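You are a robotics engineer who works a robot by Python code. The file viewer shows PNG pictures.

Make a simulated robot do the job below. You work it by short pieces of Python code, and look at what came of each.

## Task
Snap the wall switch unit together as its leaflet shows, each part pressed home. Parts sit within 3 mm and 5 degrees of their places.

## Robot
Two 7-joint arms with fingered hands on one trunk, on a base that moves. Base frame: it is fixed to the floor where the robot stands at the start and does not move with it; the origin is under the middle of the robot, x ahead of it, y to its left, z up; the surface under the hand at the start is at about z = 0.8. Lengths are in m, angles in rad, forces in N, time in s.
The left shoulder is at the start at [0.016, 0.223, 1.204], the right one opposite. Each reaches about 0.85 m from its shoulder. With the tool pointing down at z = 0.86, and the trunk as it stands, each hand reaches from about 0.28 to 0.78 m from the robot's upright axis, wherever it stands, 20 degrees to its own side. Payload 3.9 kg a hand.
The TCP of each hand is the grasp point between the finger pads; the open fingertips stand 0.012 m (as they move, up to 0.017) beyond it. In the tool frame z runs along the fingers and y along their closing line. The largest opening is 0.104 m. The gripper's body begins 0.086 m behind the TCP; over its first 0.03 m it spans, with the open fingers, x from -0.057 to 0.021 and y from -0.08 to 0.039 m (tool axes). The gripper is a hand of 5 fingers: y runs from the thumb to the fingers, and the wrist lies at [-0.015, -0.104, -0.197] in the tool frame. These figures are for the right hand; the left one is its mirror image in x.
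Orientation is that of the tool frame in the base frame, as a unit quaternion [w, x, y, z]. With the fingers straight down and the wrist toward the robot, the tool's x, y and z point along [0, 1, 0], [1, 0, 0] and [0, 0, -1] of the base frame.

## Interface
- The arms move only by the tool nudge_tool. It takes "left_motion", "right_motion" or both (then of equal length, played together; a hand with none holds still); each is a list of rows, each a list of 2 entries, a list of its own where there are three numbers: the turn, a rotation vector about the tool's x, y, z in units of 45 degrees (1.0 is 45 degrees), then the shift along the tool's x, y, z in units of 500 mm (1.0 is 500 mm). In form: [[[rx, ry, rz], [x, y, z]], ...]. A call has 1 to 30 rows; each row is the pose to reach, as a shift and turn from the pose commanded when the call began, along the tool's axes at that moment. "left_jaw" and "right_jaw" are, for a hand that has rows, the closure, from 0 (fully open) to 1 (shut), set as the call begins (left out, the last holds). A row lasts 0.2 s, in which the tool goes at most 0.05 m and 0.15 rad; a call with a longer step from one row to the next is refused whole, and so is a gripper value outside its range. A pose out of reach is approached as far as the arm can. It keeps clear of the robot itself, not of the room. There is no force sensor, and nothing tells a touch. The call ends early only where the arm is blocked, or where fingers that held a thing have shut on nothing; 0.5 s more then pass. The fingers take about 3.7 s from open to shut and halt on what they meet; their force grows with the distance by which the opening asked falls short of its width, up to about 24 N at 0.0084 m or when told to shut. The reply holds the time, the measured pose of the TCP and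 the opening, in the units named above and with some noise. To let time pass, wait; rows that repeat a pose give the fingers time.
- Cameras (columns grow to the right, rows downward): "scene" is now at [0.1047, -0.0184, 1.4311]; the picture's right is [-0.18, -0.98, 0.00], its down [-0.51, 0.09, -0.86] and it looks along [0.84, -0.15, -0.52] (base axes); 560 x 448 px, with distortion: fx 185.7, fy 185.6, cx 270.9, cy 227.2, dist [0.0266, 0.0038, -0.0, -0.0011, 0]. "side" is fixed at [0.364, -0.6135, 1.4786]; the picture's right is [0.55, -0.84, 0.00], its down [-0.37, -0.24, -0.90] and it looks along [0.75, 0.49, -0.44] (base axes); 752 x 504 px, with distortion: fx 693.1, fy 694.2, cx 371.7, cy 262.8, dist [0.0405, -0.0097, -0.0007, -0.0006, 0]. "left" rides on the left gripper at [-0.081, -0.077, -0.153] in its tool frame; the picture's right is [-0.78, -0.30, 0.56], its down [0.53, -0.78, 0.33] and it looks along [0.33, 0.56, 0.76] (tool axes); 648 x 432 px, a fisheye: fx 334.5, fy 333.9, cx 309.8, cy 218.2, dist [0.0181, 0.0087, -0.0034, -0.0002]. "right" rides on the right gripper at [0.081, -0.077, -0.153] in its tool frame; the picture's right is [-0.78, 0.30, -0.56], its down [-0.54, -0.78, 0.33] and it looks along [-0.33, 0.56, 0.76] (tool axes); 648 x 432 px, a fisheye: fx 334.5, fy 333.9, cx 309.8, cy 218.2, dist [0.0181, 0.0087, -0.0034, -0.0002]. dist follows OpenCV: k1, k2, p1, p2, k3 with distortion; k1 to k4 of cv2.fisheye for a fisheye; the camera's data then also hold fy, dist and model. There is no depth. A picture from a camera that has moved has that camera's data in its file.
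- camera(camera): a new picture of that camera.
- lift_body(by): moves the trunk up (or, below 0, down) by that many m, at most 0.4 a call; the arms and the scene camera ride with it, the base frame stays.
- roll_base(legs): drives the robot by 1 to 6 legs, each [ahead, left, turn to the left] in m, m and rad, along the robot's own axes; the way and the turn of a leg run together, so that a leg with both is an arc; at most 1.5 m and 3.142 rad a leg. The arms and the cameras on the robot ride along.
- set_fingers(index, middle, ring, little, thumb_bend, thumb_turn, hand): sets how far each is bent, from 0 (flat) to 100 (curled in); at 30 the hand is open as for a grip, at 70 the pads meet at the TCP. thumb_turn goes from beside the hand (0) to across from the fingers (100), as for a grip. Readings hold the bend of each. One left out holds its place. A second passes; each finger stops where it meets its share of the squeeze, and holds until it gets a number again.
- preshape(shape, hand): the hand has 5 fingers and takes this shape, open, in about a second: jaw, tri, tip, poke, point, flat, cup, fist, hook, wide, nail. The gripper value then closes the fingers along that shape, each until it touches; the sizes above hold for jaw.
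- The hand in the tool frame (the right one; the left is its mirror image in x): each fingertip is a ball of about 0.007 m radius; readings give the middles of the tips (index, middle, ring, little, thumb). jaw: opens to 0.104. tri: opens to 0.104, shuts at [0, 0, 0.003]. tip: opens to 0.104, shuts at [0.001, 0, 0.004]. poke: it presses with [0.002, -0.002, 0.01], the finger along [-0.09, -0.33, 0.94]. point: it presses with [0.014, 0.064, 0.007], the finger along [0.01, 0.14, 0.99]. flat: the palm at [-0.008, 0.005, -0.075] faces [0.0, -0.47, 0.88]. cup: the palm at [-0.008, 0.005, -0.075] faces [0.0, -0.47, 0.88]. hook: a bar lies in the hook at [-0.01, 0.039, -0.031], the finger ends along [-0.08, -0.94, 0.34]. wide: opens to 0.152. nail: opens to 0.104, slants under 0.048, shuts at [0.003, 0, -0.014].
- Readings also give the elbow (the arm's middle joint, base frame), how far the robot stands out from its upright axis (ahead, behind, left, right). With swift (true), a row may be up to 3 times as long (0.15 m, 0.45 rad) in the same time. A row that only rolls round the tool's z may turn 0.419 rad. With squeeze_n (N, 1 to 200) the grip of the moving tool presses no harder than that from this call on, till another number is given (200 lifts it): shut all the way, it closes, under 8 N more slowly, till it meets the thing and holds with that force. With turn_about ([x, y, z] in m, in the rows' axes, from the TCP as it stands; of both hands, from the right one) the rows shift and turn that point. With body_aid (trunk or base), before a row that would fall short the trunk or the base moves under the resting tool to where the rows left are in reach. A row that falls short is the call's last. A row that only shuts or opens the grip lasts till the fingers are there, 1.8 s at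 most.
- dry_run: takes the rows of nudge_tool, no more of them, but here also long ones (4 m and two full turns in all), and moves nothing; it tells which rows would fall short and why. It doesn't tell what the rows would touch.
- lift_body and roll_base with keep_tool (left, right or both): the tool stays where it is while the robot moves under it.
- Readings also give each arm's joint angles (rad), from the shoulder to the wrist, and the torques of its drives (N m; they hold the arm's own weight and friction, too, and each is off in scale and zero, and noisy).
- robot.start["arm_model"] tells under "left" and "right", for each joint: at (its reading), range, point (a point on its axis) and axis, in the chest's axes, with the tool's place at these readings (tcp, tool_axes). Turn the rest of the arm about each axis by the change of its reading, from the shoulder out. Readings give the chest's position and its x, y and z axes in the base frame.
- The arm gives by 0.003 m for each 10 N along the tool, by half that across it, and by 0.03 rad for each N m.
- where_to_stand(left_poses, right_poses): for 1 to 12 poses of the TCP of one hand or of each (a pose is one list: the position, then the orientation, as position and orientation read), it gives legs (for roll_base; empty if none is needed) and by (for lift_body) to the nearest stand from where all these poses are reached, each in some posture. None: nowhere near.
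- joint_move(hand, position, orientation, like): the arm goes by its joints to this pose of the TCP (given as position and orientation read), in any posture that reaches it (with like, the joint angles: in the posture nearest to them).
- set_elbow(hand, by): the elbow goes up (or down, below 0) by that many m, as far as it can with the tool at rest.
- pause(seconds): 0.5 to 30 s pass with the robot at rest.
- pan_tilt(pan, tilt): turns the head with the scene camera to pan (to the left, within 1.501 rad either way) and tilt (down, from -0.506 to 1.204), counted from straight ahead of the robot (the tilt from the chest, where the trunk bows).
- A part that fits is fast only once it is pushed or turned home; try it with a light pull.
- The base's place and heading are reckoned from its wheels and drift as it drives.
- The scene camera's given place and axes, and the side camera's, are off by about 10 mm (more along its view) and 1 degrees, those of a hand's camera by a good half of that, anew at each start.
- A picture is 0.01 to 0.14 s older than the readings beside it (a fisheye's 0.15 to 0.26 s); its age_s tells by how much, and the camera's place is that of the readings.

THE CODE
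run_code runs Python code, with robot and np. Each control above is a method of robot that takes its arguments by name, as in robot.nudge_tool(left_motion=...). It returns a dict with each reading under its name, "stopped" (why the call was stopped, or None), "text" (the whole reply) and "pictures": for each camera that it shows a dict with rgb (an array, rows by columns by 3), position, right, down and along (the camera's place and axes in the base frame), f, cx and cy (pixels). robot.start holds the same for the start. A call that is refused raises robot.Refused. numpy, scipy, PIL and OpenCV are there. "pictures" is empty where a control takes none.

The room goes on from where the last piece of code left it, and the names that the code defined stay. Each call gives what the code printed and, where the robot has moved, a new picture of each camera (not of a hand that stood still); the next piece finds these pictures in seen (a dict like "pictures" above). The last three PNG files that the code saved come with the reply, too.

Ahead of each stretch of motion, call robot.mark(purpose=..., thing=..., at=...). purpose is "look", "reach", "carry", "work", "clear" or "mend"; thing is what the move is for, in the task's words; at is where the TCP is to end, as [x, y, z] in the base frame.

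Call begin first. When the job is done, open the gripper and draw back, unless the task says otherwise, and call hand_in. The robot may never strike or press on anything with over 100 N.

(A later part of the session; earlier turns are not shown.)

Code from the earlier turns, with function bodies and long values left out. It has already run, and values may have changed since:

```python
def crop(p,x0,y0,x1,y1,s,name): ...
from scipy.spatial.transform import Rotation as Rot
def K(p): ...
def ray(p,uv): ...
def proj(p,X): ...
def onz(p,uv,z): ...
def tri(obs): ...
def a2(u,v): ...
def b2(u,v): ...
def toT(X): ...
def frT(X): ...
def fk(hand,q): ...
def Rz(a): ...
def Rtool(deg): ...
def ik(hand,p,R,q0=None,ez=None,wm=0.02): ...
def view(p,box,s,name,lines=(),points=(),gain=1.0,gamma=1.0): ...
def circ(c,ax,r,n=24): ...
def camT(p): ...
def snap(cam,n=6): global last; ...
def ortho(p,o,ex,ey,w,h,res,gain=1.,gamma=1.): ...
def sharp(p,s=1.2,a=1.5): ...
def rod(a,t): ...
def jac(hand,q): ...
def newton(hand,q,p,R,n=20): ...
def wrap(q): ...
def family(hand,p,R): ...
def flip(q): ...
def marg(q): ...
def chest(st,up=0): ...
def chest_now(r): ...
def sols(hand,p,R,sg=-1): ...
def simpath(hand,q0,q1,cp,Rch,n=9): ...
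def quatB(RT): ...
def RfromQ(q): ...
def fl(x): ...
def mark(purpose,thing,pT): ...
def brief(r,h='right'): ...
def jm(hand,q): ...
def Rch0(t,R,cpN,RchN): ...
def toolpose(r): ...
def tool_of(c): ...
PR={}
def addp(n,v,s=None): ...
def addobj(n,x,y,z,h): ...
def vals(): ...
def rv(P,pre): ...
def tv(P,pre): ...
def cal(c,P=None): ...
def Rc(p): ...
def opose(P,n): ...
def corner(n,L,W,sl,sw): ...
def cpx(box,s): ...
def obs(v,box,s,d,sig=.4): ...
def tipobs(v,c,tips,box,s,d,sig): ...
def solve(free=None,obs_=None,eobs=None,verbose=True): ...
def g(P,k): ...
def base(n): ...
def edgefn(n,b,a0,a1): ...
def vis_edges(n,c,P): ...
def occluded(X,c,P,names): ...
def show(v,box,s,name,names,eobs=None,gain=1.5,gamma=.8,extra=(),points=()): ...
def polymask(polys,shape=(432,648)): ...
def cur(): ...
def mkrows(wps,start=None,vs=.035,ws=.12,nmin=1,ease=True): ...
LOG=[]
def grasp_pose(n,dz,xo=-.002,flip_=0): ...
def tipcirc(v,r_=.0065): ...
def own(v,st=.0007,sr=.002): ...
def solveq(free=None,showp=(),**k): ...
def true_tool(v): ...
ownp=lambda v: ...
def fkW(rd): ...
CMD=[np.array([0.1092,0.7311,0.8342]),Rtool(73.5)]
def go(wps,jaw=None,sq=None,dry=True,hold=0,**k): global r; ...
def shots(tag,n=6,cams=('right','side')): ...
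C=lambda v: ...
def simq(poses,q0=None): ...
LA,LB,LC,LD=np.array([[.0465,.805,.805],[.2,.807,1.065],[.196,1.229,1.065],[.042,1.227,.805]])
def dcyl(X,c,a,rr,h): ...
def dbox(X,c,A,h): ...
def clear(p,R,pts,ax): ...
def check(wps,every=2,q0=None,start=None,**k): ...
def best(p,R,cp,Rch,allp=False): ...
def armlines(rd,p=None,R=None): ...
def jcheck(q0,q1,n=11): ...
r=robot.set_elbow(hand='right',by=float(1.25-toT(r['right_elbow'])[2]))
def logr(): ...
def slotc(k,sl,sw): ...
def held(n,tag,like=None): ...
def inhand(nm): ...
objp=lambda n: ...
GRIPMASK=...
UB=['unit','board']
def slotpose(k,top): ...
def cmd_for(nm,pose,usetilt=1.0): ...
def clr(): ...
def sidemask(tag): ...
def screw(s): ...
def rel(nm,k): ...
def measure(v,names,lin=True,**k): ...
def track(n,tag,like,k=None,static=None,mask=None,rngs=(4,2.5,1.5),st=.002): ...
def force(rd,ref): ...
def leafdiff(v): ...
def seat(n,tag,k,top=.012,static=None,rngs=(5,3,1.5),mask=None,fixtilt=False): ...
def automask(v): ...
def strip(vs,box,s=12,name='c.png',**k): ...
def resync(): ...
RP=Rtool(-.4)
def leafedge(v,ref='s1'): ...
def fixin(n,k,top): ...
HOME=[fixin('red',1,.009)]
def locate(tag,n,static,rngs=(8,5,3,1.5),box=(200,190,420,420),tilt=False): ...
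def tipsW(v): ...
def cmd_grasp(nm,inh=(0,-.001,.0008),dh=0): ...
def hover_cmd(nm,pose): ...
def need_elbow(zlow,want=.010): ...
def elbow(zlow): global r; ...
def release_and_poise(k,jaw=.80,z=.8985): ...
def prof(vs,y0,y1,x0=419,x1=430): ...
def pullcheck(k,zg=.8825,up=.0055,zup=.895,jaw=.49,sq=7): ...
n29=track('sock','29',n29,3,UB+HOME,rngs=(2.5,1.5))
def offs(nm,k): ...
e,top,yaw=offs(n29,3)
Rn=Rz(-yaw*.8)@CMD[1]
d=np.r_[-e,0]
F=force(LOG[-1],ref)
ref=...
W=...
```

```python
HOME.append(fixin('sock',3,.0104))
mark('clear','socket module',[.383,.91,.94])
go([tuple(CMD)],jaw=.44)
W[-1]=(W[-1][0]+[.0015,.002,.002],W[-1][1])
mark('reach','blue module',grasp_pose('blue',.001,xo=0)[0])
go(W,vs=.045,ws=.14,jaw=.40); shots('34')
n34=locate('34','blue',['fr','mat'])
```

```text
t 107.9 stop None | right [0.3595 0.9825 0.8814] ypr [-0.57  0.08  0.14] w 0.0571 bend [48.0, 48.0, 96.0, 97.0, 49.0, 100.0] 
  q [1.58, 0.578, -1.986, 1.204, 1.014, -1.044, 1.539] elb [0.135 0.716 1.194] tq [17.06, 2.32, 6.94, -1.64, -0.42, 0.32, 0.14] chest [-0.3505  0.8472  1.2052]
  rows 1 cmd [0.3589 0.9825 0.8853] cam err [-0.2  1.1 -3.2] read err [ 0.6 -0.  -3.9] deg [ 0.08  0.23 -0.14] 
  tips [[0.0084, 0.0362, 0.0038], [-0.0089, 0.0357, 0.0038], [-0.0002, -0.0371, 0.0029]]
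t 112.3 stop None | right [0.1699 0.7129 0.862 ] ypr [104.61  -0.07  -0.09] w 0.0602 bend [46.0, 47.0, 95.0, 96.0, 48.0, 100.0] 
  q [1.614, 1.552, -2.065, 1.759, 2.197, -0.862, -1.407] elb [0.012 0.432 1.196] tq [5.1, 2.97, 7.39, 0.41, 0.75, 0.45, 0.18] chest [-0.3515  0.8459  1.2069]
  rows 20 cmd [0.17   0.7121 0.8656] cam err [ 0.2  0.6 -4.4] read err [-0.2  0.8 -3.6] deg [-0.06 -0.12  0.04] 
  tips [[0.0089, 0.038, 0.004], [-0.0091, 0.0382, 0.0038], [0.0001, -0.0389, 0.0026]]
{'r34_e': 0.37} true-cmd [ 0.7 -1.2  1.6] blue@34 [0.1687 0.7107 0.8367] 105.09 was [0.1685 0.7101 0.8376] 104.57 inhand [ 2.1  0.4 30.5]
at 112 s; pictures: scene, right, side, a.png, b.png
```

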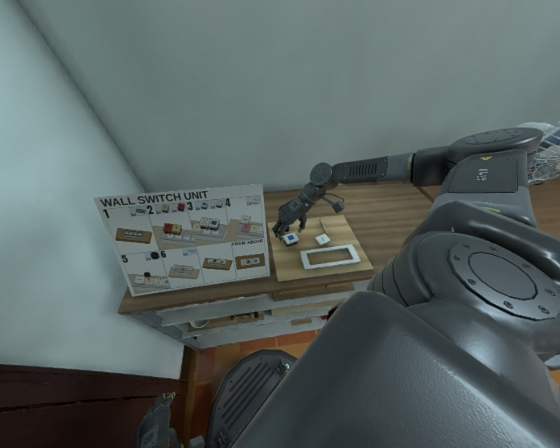

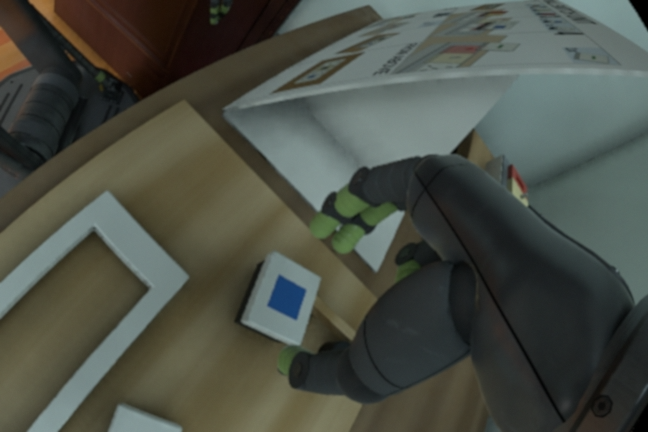

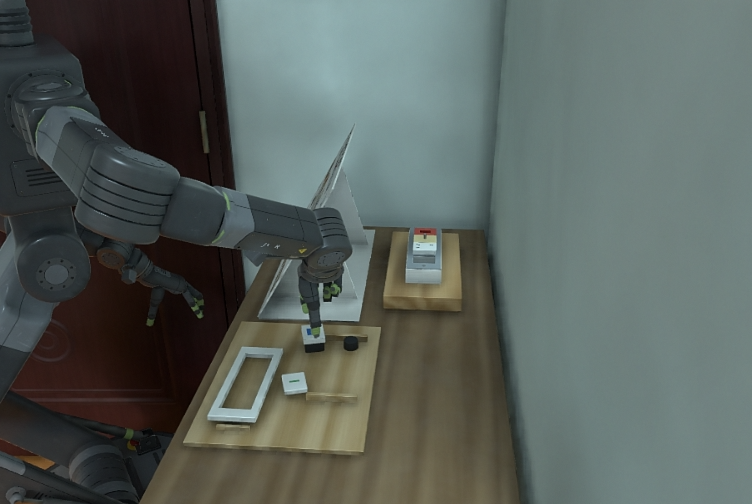

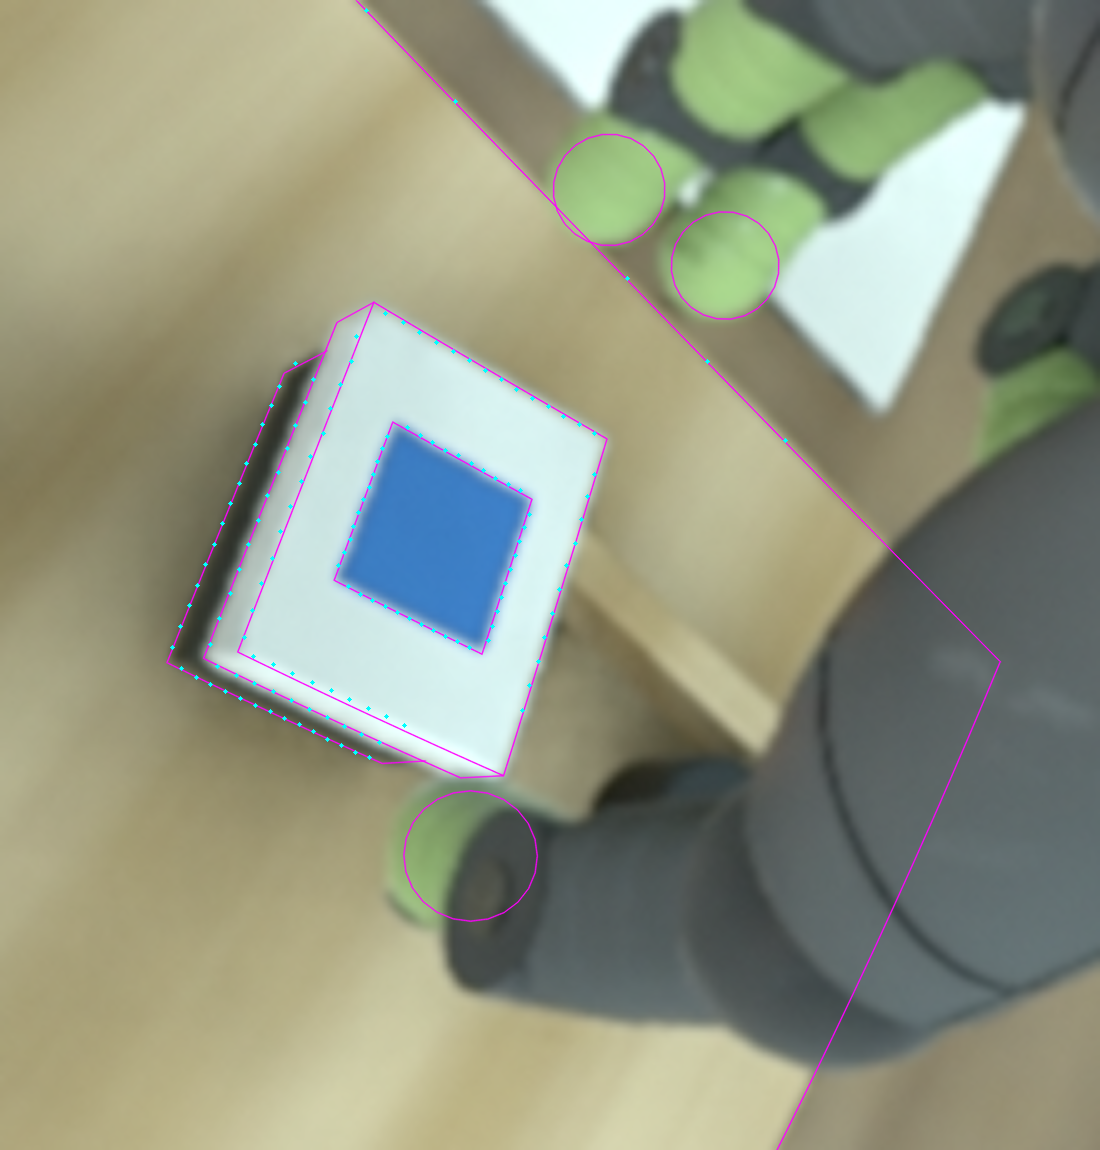

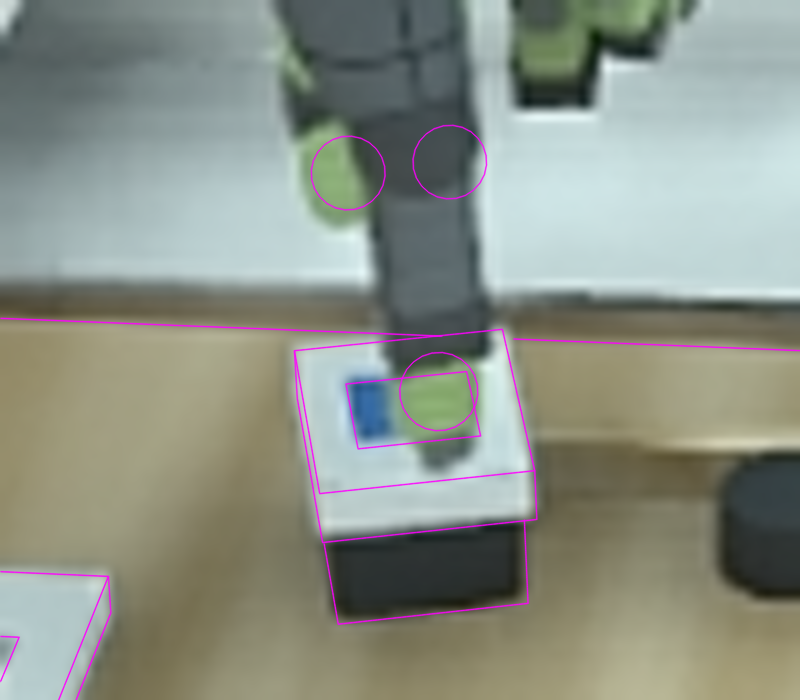

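```python
print({k:round(PR[k][0]*(1000 if '_t' in k else 57.3),2) for k in ownp('r34')})
E=measure('r34',['fr','mat',n34],rng=2)
show('r34',(0,80,420,432),3,'a.png',['fr','mat',n34],eobs=E,extra=[[LA,LB,LC,LD]])
for names in (['blue'],['fr'],['mat','blue']):
    for k in ownp('r34'): PR[k][0]=0
    for rng in (10,6,3,1.5):
        E=measure('r34',names,rng=rng); det,_=solve(ownp('r34'),[],E,verbose=False)
    print(names,np.sqrt((det['r34_e']**2).mean()).round(2),((true_tool('r34')[0]-CMD[0])*1000).round(1),{k:round(PR[k][0]*(1000 if '_t' in k else 57.3),2) for k in ownp('r34')})
```

```text
{'or34_t0': -0.12, 'or34_t1': -1.65, 'or34_t2': 5.39, 'or34_r0': 0.06, 'or34_r1': -0.05, 'or34_r2': -0.44}
Traceback (most recent call last):
  File "code40", line 7, in measure
    try: return _measure(v,names,**k)
                ~~~~~~~~^^^^^^^^^^^^^
  File "code23", line 46, in measure
    P=vals(); c=cal(V[v],P); im=V[v]['rgb'].astype(np.float32); out=[]; occl=occl or names
                ~~~^^^^^^^^
  File "code22", line 24, in cal
    p=p+tv(P,c['own']+'_t'); R=rv(P,c['own']+'_r')@R
                               ~~^^^^^^^^^^^^^^^^^
  File "code22", line 14, in rv
    def rv(P,pre): return cv2.Rodrigues(np.array([P[pre+'0'],P[pre+'1'],P[pre+'2']]))[0]
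                          ~~~~~~~~~~~~~^^^^^^^^^^^^^^^^^^^^^^^^^^^^^^^^^^^^^^^^^^^^^^
cv2.error: OpenCV(4.12.0) /io/opencv/modules/calib3d/src/calibration_base.cpp:151: error: (-210:Unsupported format or combination of formats) The matrices must have 32f or 64f data type in function 'Rodrigues'
at 112 s; pictures: a.png
```

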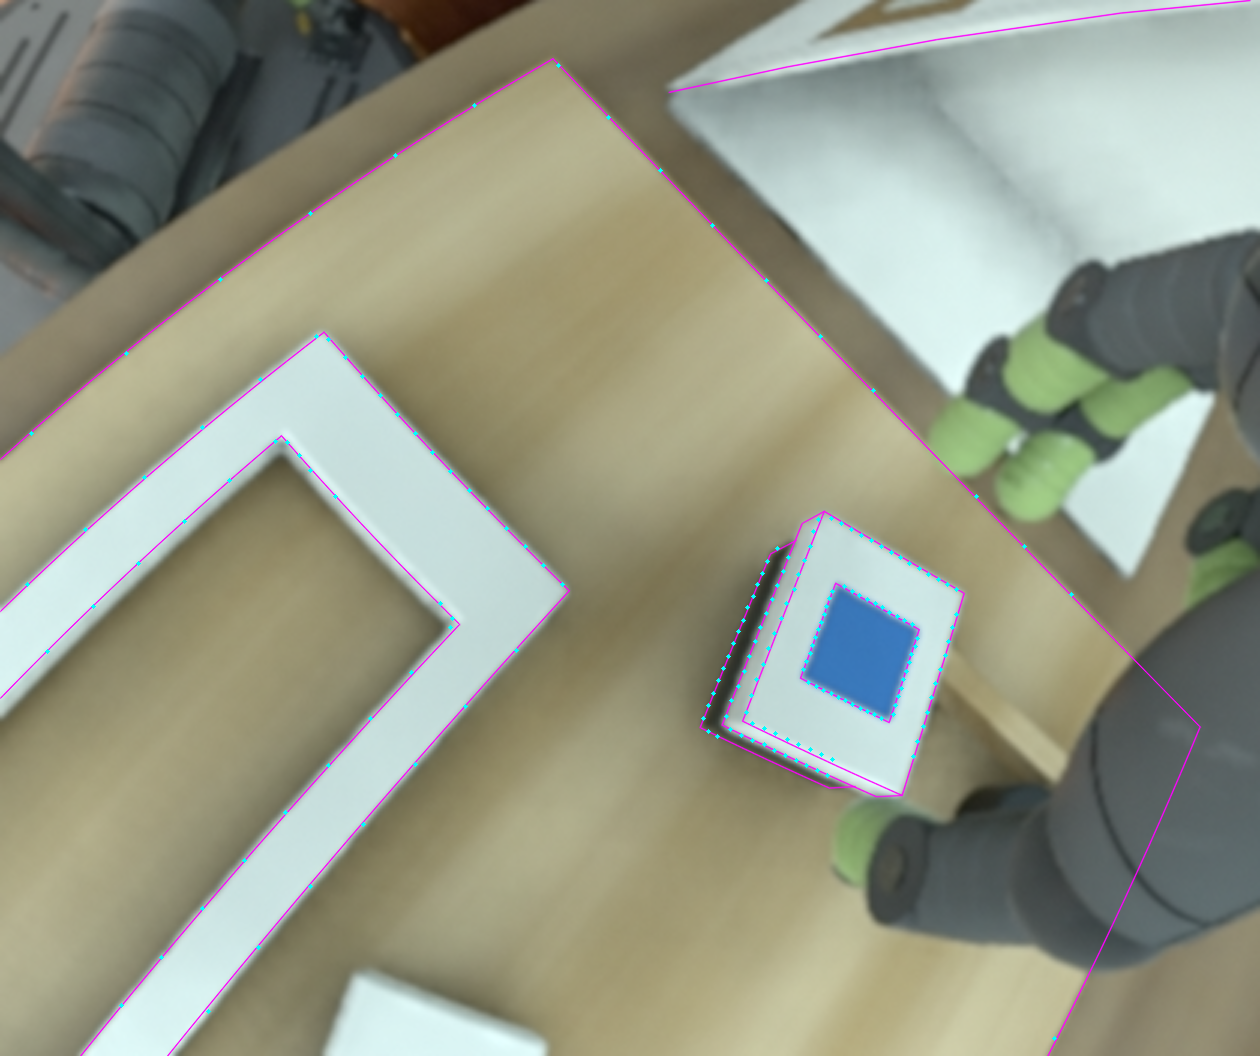

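```python
for k in ownp('r34'): PR[k][0]=0.
n34=locate('34','blue',['fr','mat'])
go([cmd_grasp(n34,(0.3,-.0008,.0025))],vs=.012); shots('35')
for i in range(3): PR[f'or35_t{i}'][0]=PR[f'or34_t{i}'][0]*.7
n35=locate('35','blue',['fr','mat'])
```

```text
{'r34_e': 0.37} true-cmd [ 0.7 -1.2  1.6] blue@34 [0.1687 0.7107 0.8367] 105.09 was [0.1685 0.7101 0.8376] 104.57 inhand [ 2.1  0.4 30.5]
DRY: right hand would fall short: row 20, 21, 22, 23, 24, 25, 26, 27 (row 20: the arm is stretched; short by 0.013 m and 0.0 rad; the last pose is in reach with the trunk moved by -0.25 m; with body_aid the robot looks for a place from which the rows are in reach)
right fingertips at the last pose, as now bent (base frame): [[1.388, -0.155, 0.831], [1.401, -0.168, 0.831], [1.379, -0.211, 0.891], [1.386, -0.22, 0.897], [1.338, -0.214, 0.832]]
Traceback (most recent call last):
  File "code66", line 3, in <module>
    go([cmd_grasp(n34,(0.3,-.0008,.0025))],vs=.012); shots('35')
    ~~^^^^^^^^^^^^^^^^^^^^^^^^^^^^^^^^^^^^^^^^^^^^^
  File "code28", line 7, in go
    if 'every row is in reach' not in d['text']: print('DRY:',d['text']); raise RuntimeError('dry run')
                                                                          ^^^^^^^^^^^^^^^^^^^^^^^^^^^^^
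RuntimeError: dry run
at 112 s; pictures: scene, side, a.png, b.png
```

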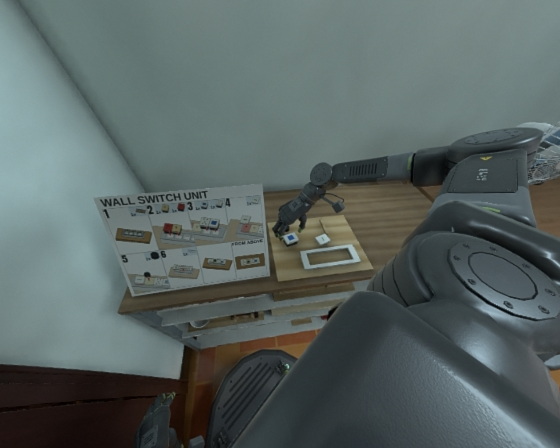

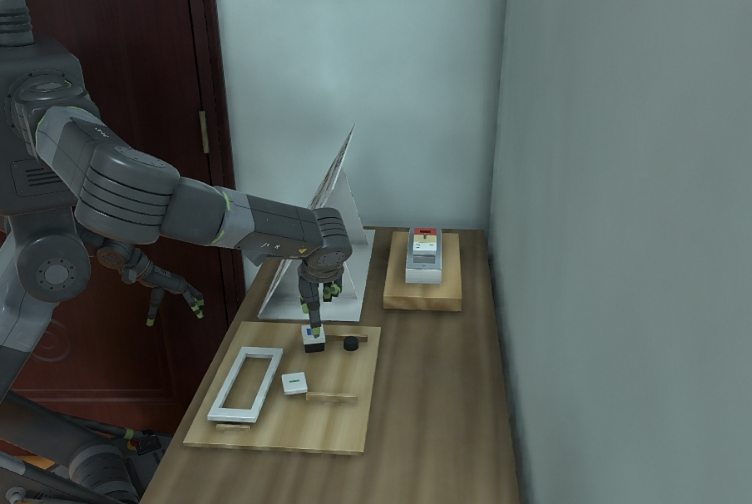

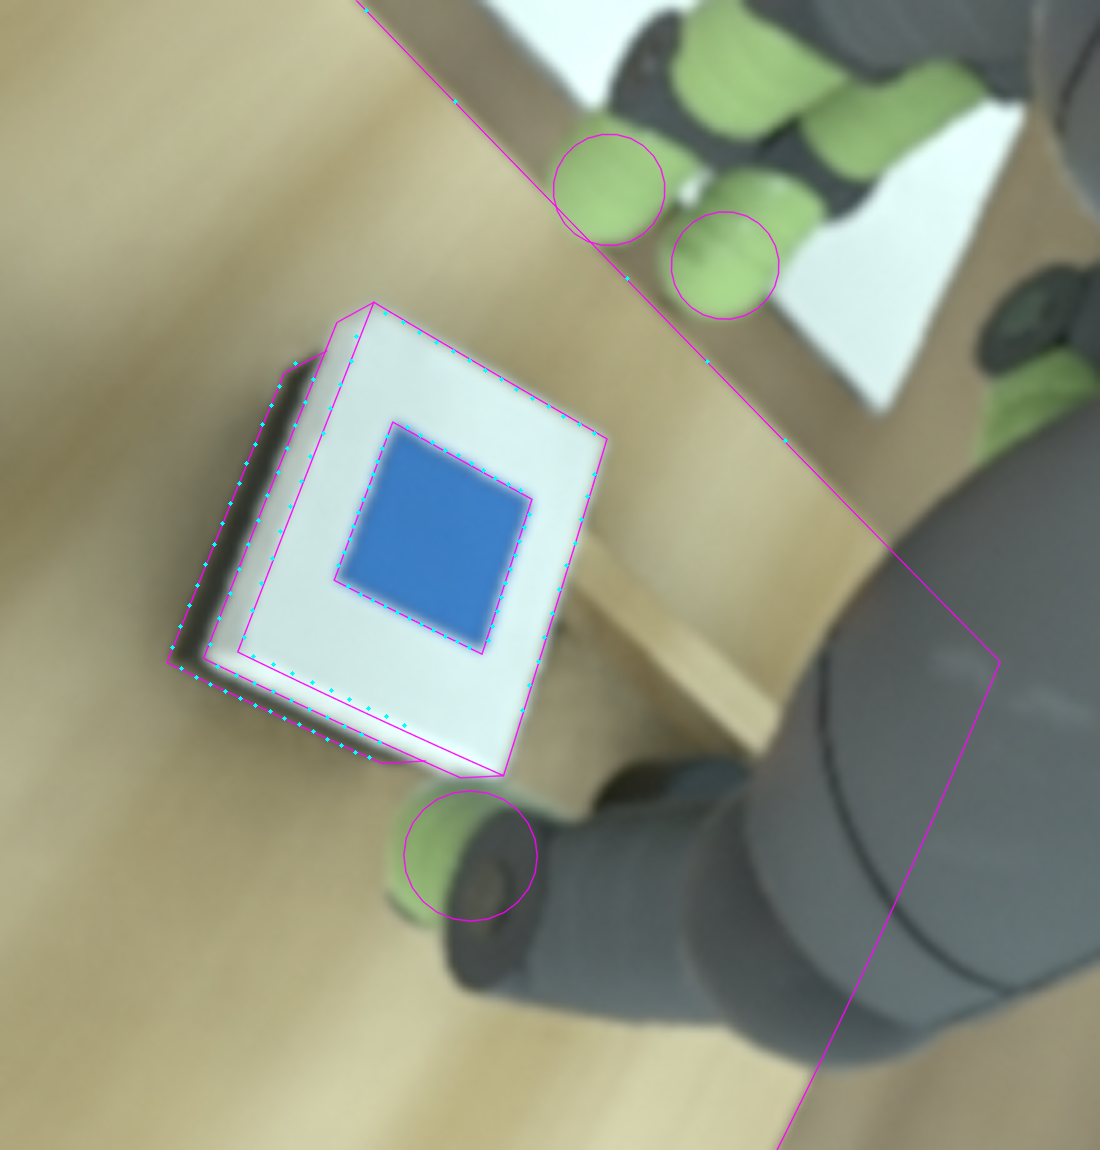

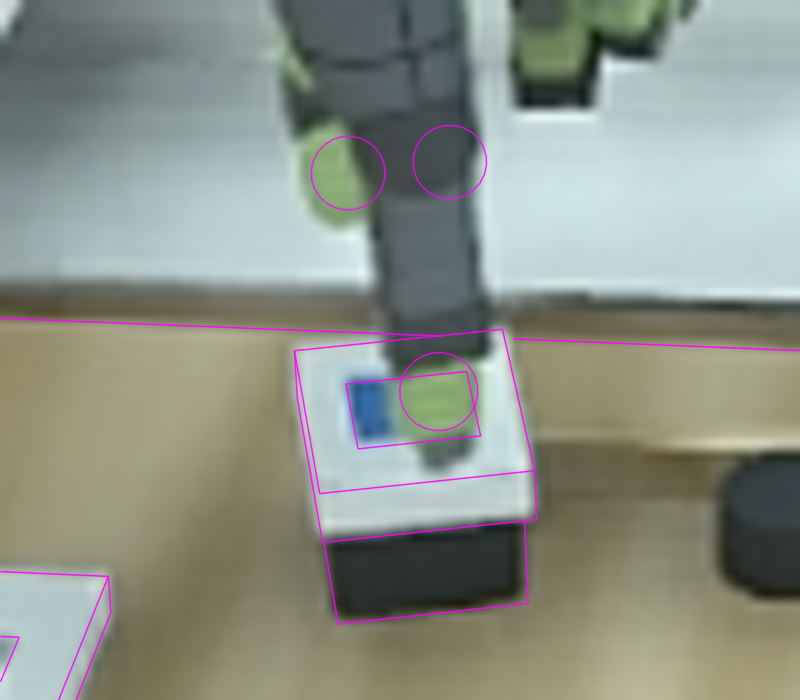

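```python
_go=go
def go(wps,**k):
    if len(wps)<=2:
        for p,R in wps: assert np.linalg.norm((np.array(p)-CMD[0])[:2])<.016 and abs(p[2]-CMD[0][2])<.045,(p,CMD[0])
    return _go(wps,**k)
go([cmd_grasp(n34,(.0003,-.0008,.0025))],vs=.012); shots('35')
for i in range(3): PR[f'or35_t{i}'][0]=PR[f'or34_t{i}'][0]*.7
n35=locate('35','blue',['fr','mat'])
```

```text
t 114.0 stop None | right [0.168  0.7126 0.8362] ypr [104.97  -0.34   0.12] w 0.0602 bend [46.0, 47.0, 95.0, 96.0, 48.0, 100.0] 
  q [1.548, 1.511, -2.094, 1.717, 2.262, -0.791, -1.499] elb [0.023 0.438 1.196] tq [4.94, 2.74, 6.99, 0.11, 0.75, 0.37, 0.16] chest [-0.3519  0.8456  1.2069]
  rows 4 cmd [0.168  0.7128 0.8376] cam err [ 0.7  0.1 -2.5] read err [ 0.  -0.2 -1.4] deg [ 0.12 -0.23 -0.15] 
  tips [[0.0089, 0.038, 0.004], [-0.0091, 0.0382, 0.0038], [0.0001, -0.0389, 0.0026]]
{'r35_e': 0.44} true-cmd [-0.9 -0.9 -2.4] blue@35 [0.169  0.7105 0.837 ] 104.97 was [0.1685 0.7101 0.8376] 104.57 inhand [-1.4 -1.8 -1.8]
at 114 s; pictures: scene, right, side, a.png, b.png
```

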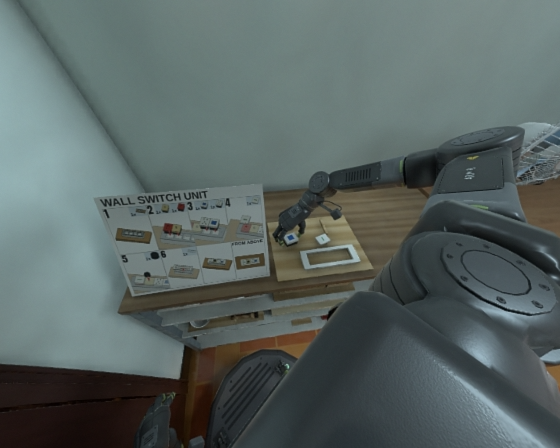

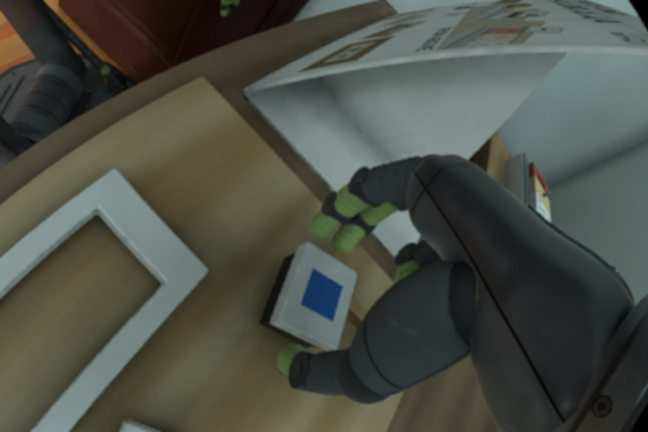

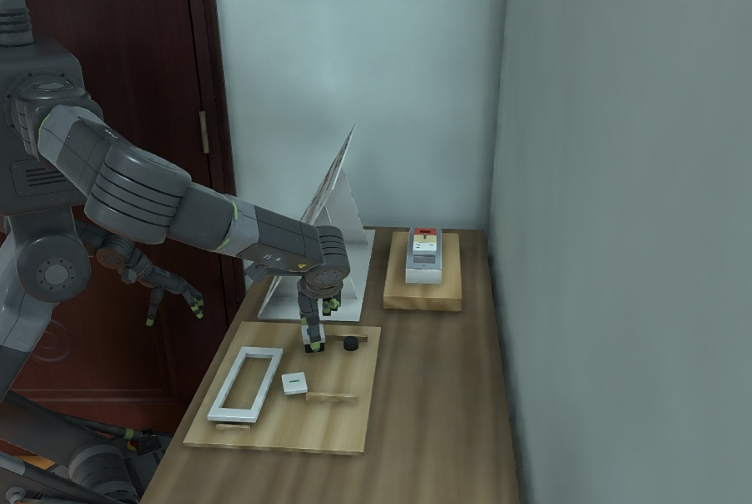

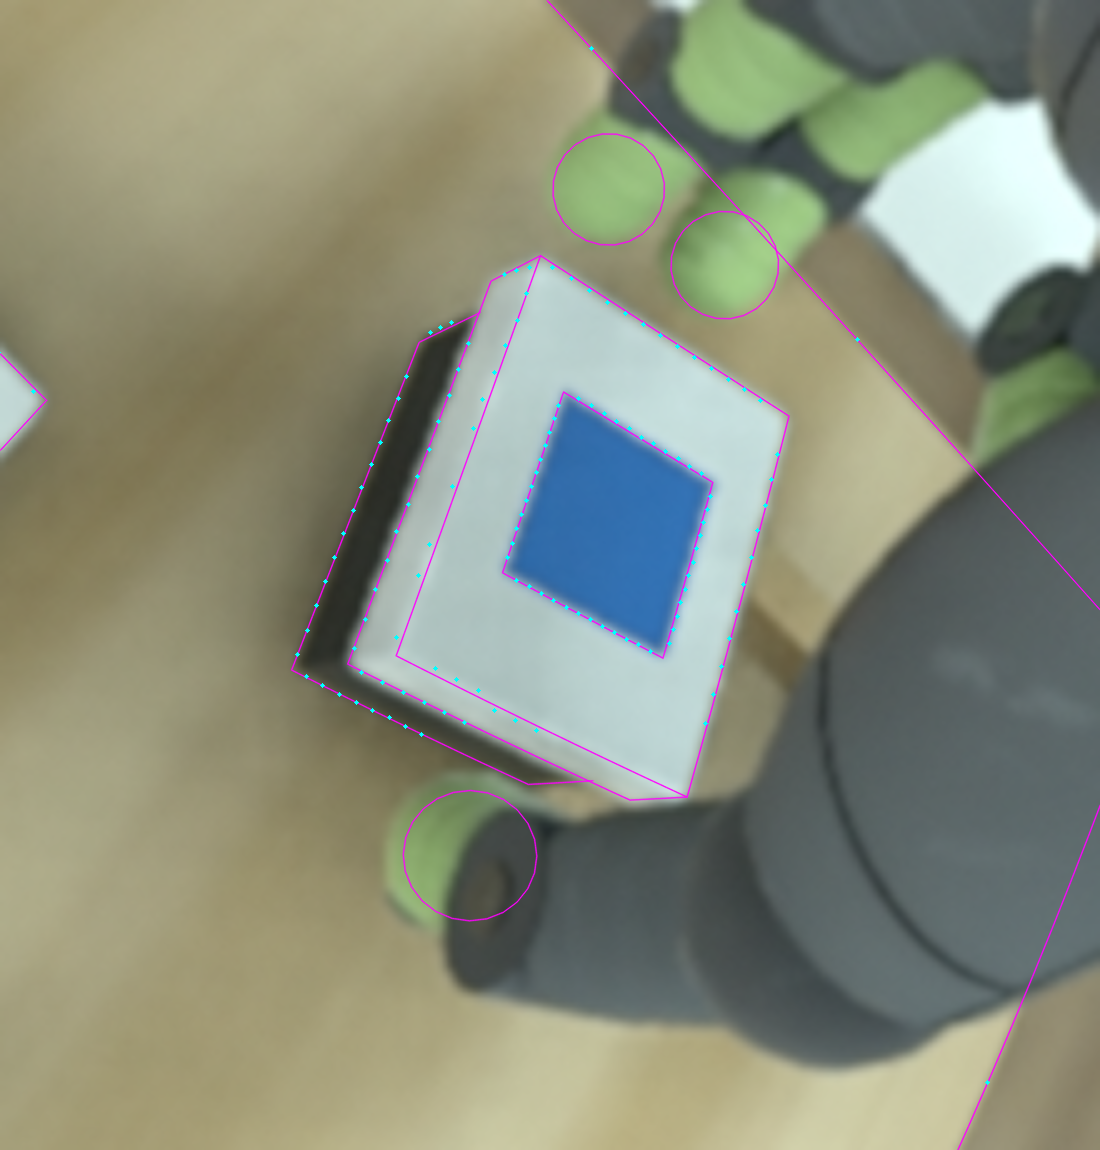

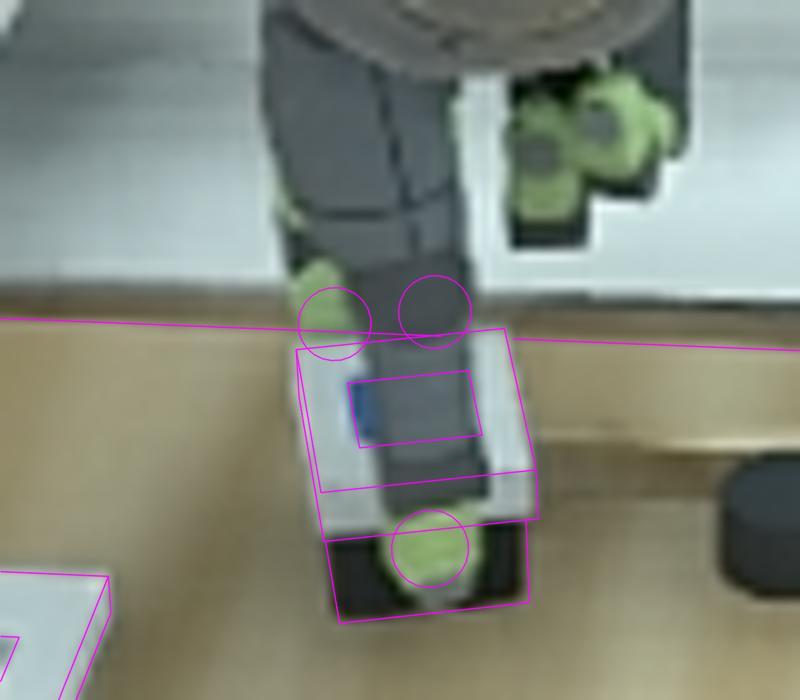

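```python
go([(CMD[0]+[.0006,-.0006,.0015],CMD[1])],jaw=1.0,sq=10,hold=6); shots('36')
n36=track('blue','36',n35,None,['fr','mat'],rngs=(6,4,2.5,1.5)); a,A=inhand(n36); print(a,A)
if -.0025<a[2]<.0025 and .039<r['right_width']<.045:
    OFFU=np.array([-.0007,.0008,-.0035])
    T=hover_cmd(n36,slotpose(4,.028+.007)); T=(T[0]+[0,-.0004,0],T[1])
    W=[(CMD[0]+[.003,-.003,.04],CMD[1]),([.26,.68,.93],Rtool(70)),([.375,.76,.945],Rtool(6)),([.378,.89,.94],RP),(T[0]+[.003,-.004,.015],T[1]),T]
    check(W,vs=.045,ws=.14,every=4)
    mark('carry','blue module',[.357,.946,.88])
    go(W,vs=.045,ws=.14); elbow(.879); shots('37')
    n37=track('blue','37',n36,4,UB+HOME,rngs=(8,5,3,1.5))
```

```text
t 115.9 stop None | right [0.1685 0.71   0.8366] ypr [104.97  -0.34   0.12] w 0.0418 bend [55.0, 55.0, 100.0, 100.0, 54.0, 100.0] 
  q [1.55, 1.513, -2.091, 1.717, 2.26, -0.796, -1.497] elb [0.025 0.437 1.196] tq [5.38, 2.95, 7.23, 0.51, 0.63, 0.32, 0.2] chest [-0.3519  0.8457  1.2069]
  rows 7 cmd [0.1686 0.7122 0.8391] cam err [ 0.2  0.2 -3. ] read err [-0.2 -2.2 -2.5] deg [ 0.2  -0.29 -0.1 ] 
  tips [[0.0101, 0.0266, 0.0034], [-0.0076, 0.0273, 0.004], [0.0008, -0.0303, 0.0032]]
{'r36_e': 0.42, 's36_e': 0.35} true-cmd [ 0.3 -0.1 -3.2]
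[ 0.0001 -0.0005 -0.001 ] [[ 0.0007  1.     -0.0074]
 [ 1.     -0.0007  0.0012]
 [ 0.0012 -0.0074 -1.    ]]
0 [0.17  0.711 0.863] 105 [ 1.6   1.55 -2.06  1.74  2.21 -0.87 -1.43] m 0.51 elb [0.01 0.43 1.2 ] (np.float64(0.025), 'hand') True
4 [0.242 0.68  0.926] 78 [ 1.71  1.64 -1.94  1.68  2.07 -0.88 -0.97] m 0.62 elb [-0.01  0.41  1.2 ] (np.float64(0.063), 'hand') True
8 [0.3   0.696 0.938] 48 [ 1.7   1.57 -1.91  1.7   1.63 -0.71 -0.14] m 0.66 elb [0.01 0.43 1.2 ] (np.float64(0.092), 'cam') True
12 [0.351 0.732 0.944] 17 [ 1.7   1.37 -1.91  1.67  1.1  -0.85  0.83] m 0.66 elb [0.06 0.47 1.21] (np.float64(0.036), 'cam') True
16 [0.382 0.872 0.941] 0 [ 1.65  0.9  -1.88  1.41  1.   -1.08  1.34] m 0.68 elb [0.13 0.61 1.21] (np.float64(0.059), 'fore') True
19 [0.358 0.944 0.904] -1 [ 1.57  0.71 -1.89  1.32  0.95 -1.11  1.49] m 0.67 elb [0.13 0.67 1.2 ] (np.float64(0.024), 'fore') True
t 120.8 stop None | right [0.3595 0.946  0.9034] ypr [-0.57  0.28 -0.17] w 0.0401 bend [55.0, 55.0, 100.0, 100.0, 54.0, 100.0] 
  q [1.58, 0.71, -1.895, 1.326, 0.963, -1.11, 1.492] elb [0.139 0.673 1.196] tq [16.81, 3.17, 7.48, -0.86, -0.56, 0.35, 0.16] chest [-0.3509  0.8466  1.2052]
  rows 20 cmd [0.3583 0.9444 0.9036] cam err [2.5 0.9 0.2] read err [ 1.2  1.6 -0.2] deg [-0.05  0.32 -0.09] 
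  tips [[0.0101, 0.0266, 0.0034], [-0.0076, 0.0273, 0.004], [0.0008, -0.0303, 0.0032]]
clearance at low pose now 0.01 raise by -0.001
{'r37_e': 0.36, 's37_e': 0.54} true-cmd [ 0.9  2.5 -1. ]
blue@37 top rel [ 1.2   1.81 38.22] bottom rel [ 1.27  2.69 10.24] ypr [ 0.29 -0.13  1.82] inhand [ 0.65 -0.93 -1.79]
at 121 s; pictures: scene, right, side, a.png, b.png
```

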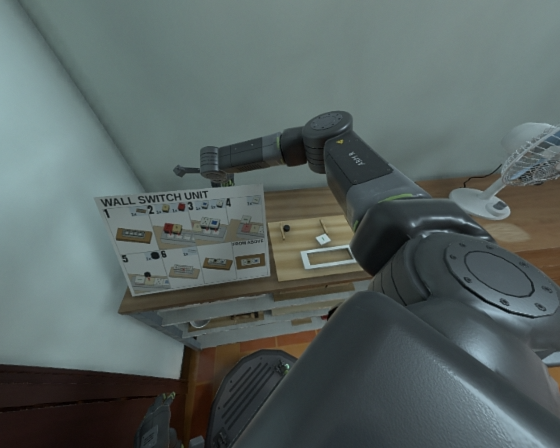

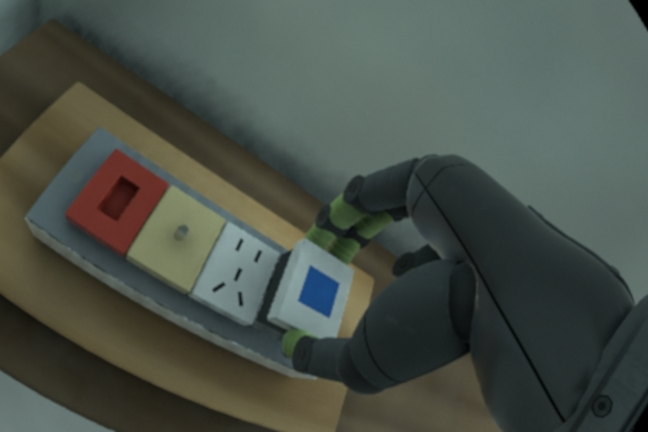

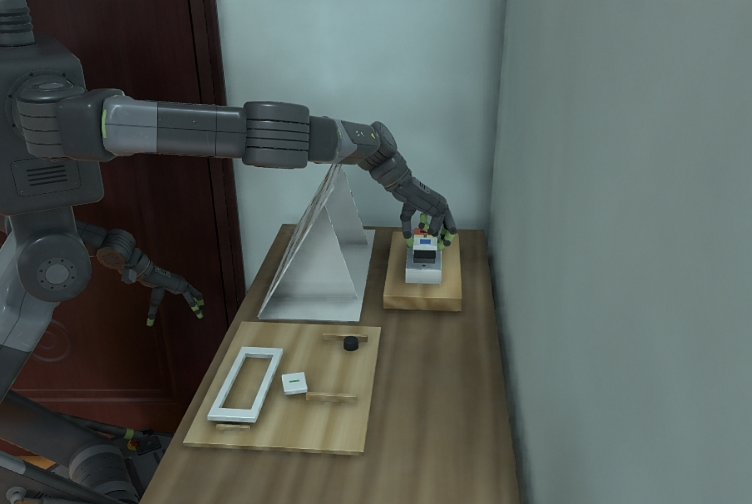

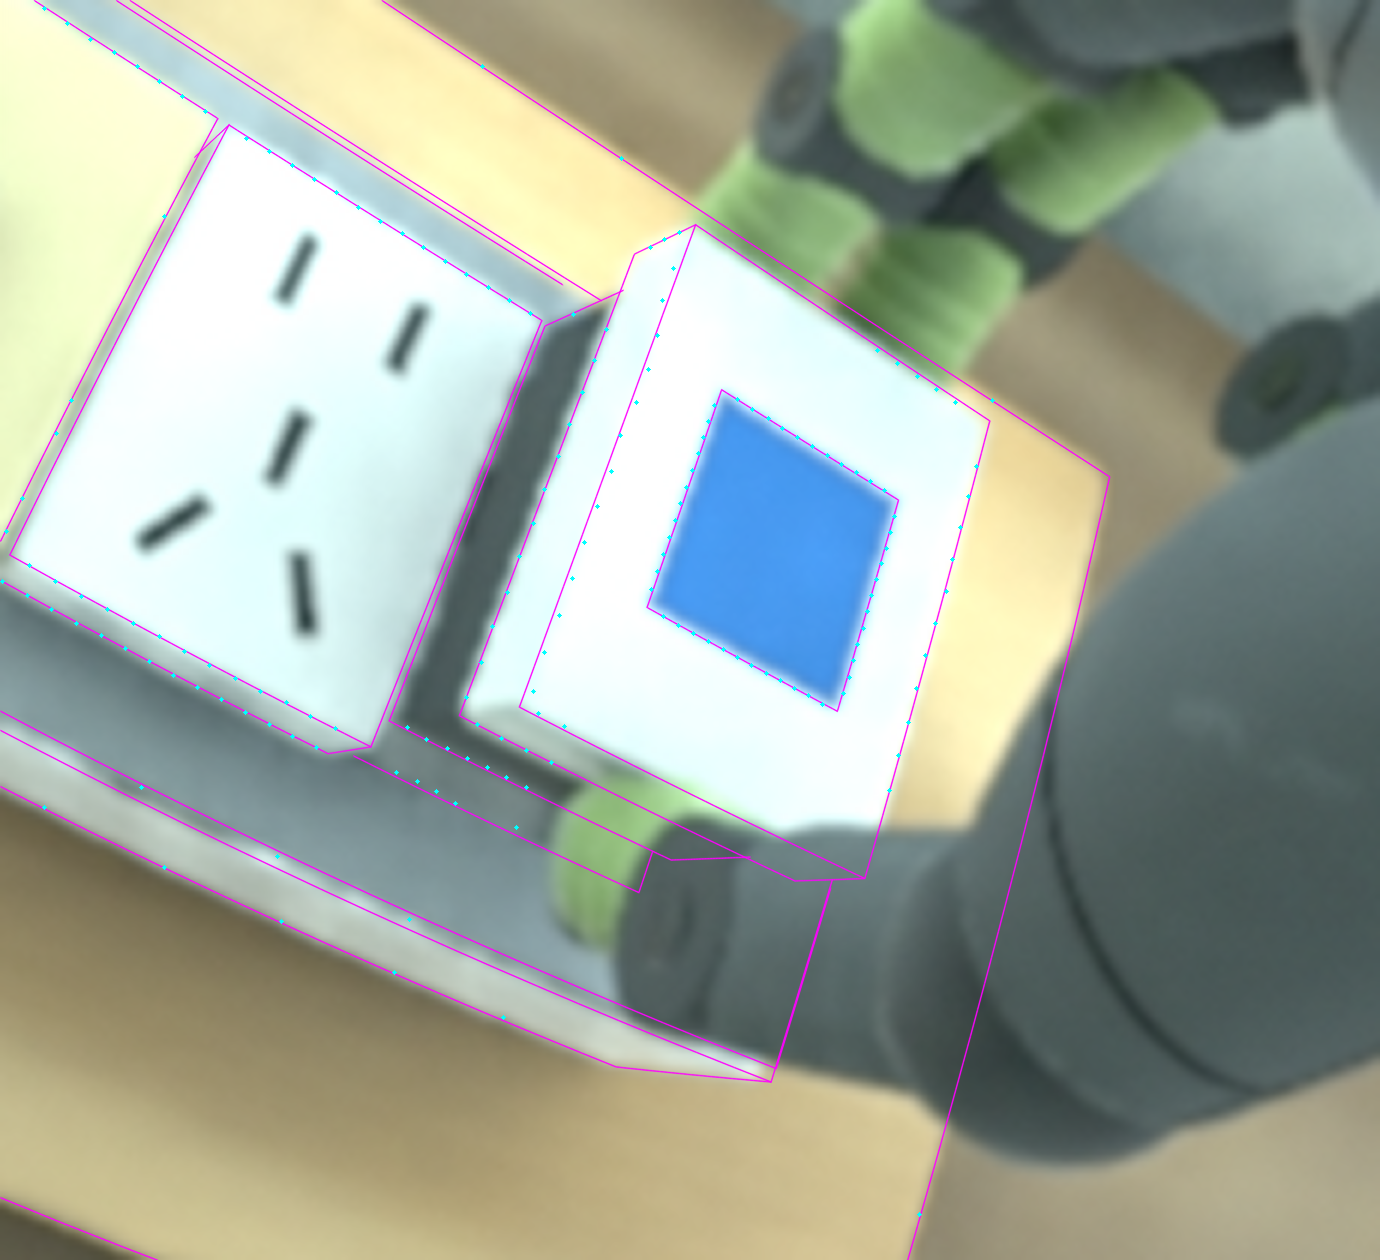

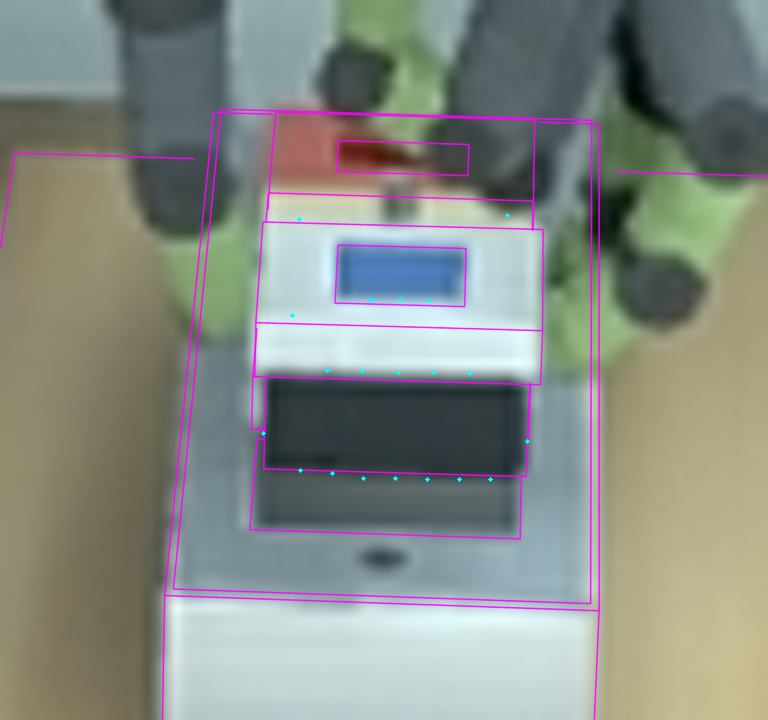

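```python
ref=LOG[-1:]; Rn=Rz(np.radians(-.2))@CMD[1]; d=np.array([-.0011,-.0019,0])
go([(CMD[0]+d+[0,0,-.004],Rn),(CMD[0]+d+[0,0,-.0135],Rn)],vs=.003); shots('38')
n38=track('blue','38',n37,4,UB+HOME); print('F',force(LOG[-1],ref),clr())
```

```text
t 122.5 stop None | right [0.3584 0.9427 0.8864] ypr [-0.57  0.28 -0.17] w 0.04 bend [54.0, 54.0, 100.0, 100.0, 54.0, 100.0] 
  q [1.55, 0.716, -1.897, 1.333, 0.934, -1.091, 1.517] elb [0.135 0.667 1.188] tq [14.51, 3.6, 6.32, -0.22, -0.27, -0.03, 0.15] chest [-0.3504  0.8469  1.2052]
  rows 7 cmd [0.3572 0.9425 0.8901] cam err [ 0.7 -0.1 -2.7] read err [ 1.2  0.2 -3.7] deg [0.18 0.22 0.17] 
  tips [[0.0101, 0.0266, 0.0034], [-0.0076, 0.0273, 0.004], [0.0015, -0.0303, 0.0032]]
{'s38_e': 0.58, 'r38_e': 0.34} true-cmd [-0.   1.4  0.4]
blue@38 top rel [ 0.21 -1.94 24.84] bottom rel [ 0.31 -1.27 -3.15] ypr [ 0.48 -0.2   1.38] inhand [-0.08  0.13 -0.43]
F [1.2 1.3 2.4] (np.float64(0.016), 'fore')
at 122 s; pictures: scene, right, side, a.png, b.png
```

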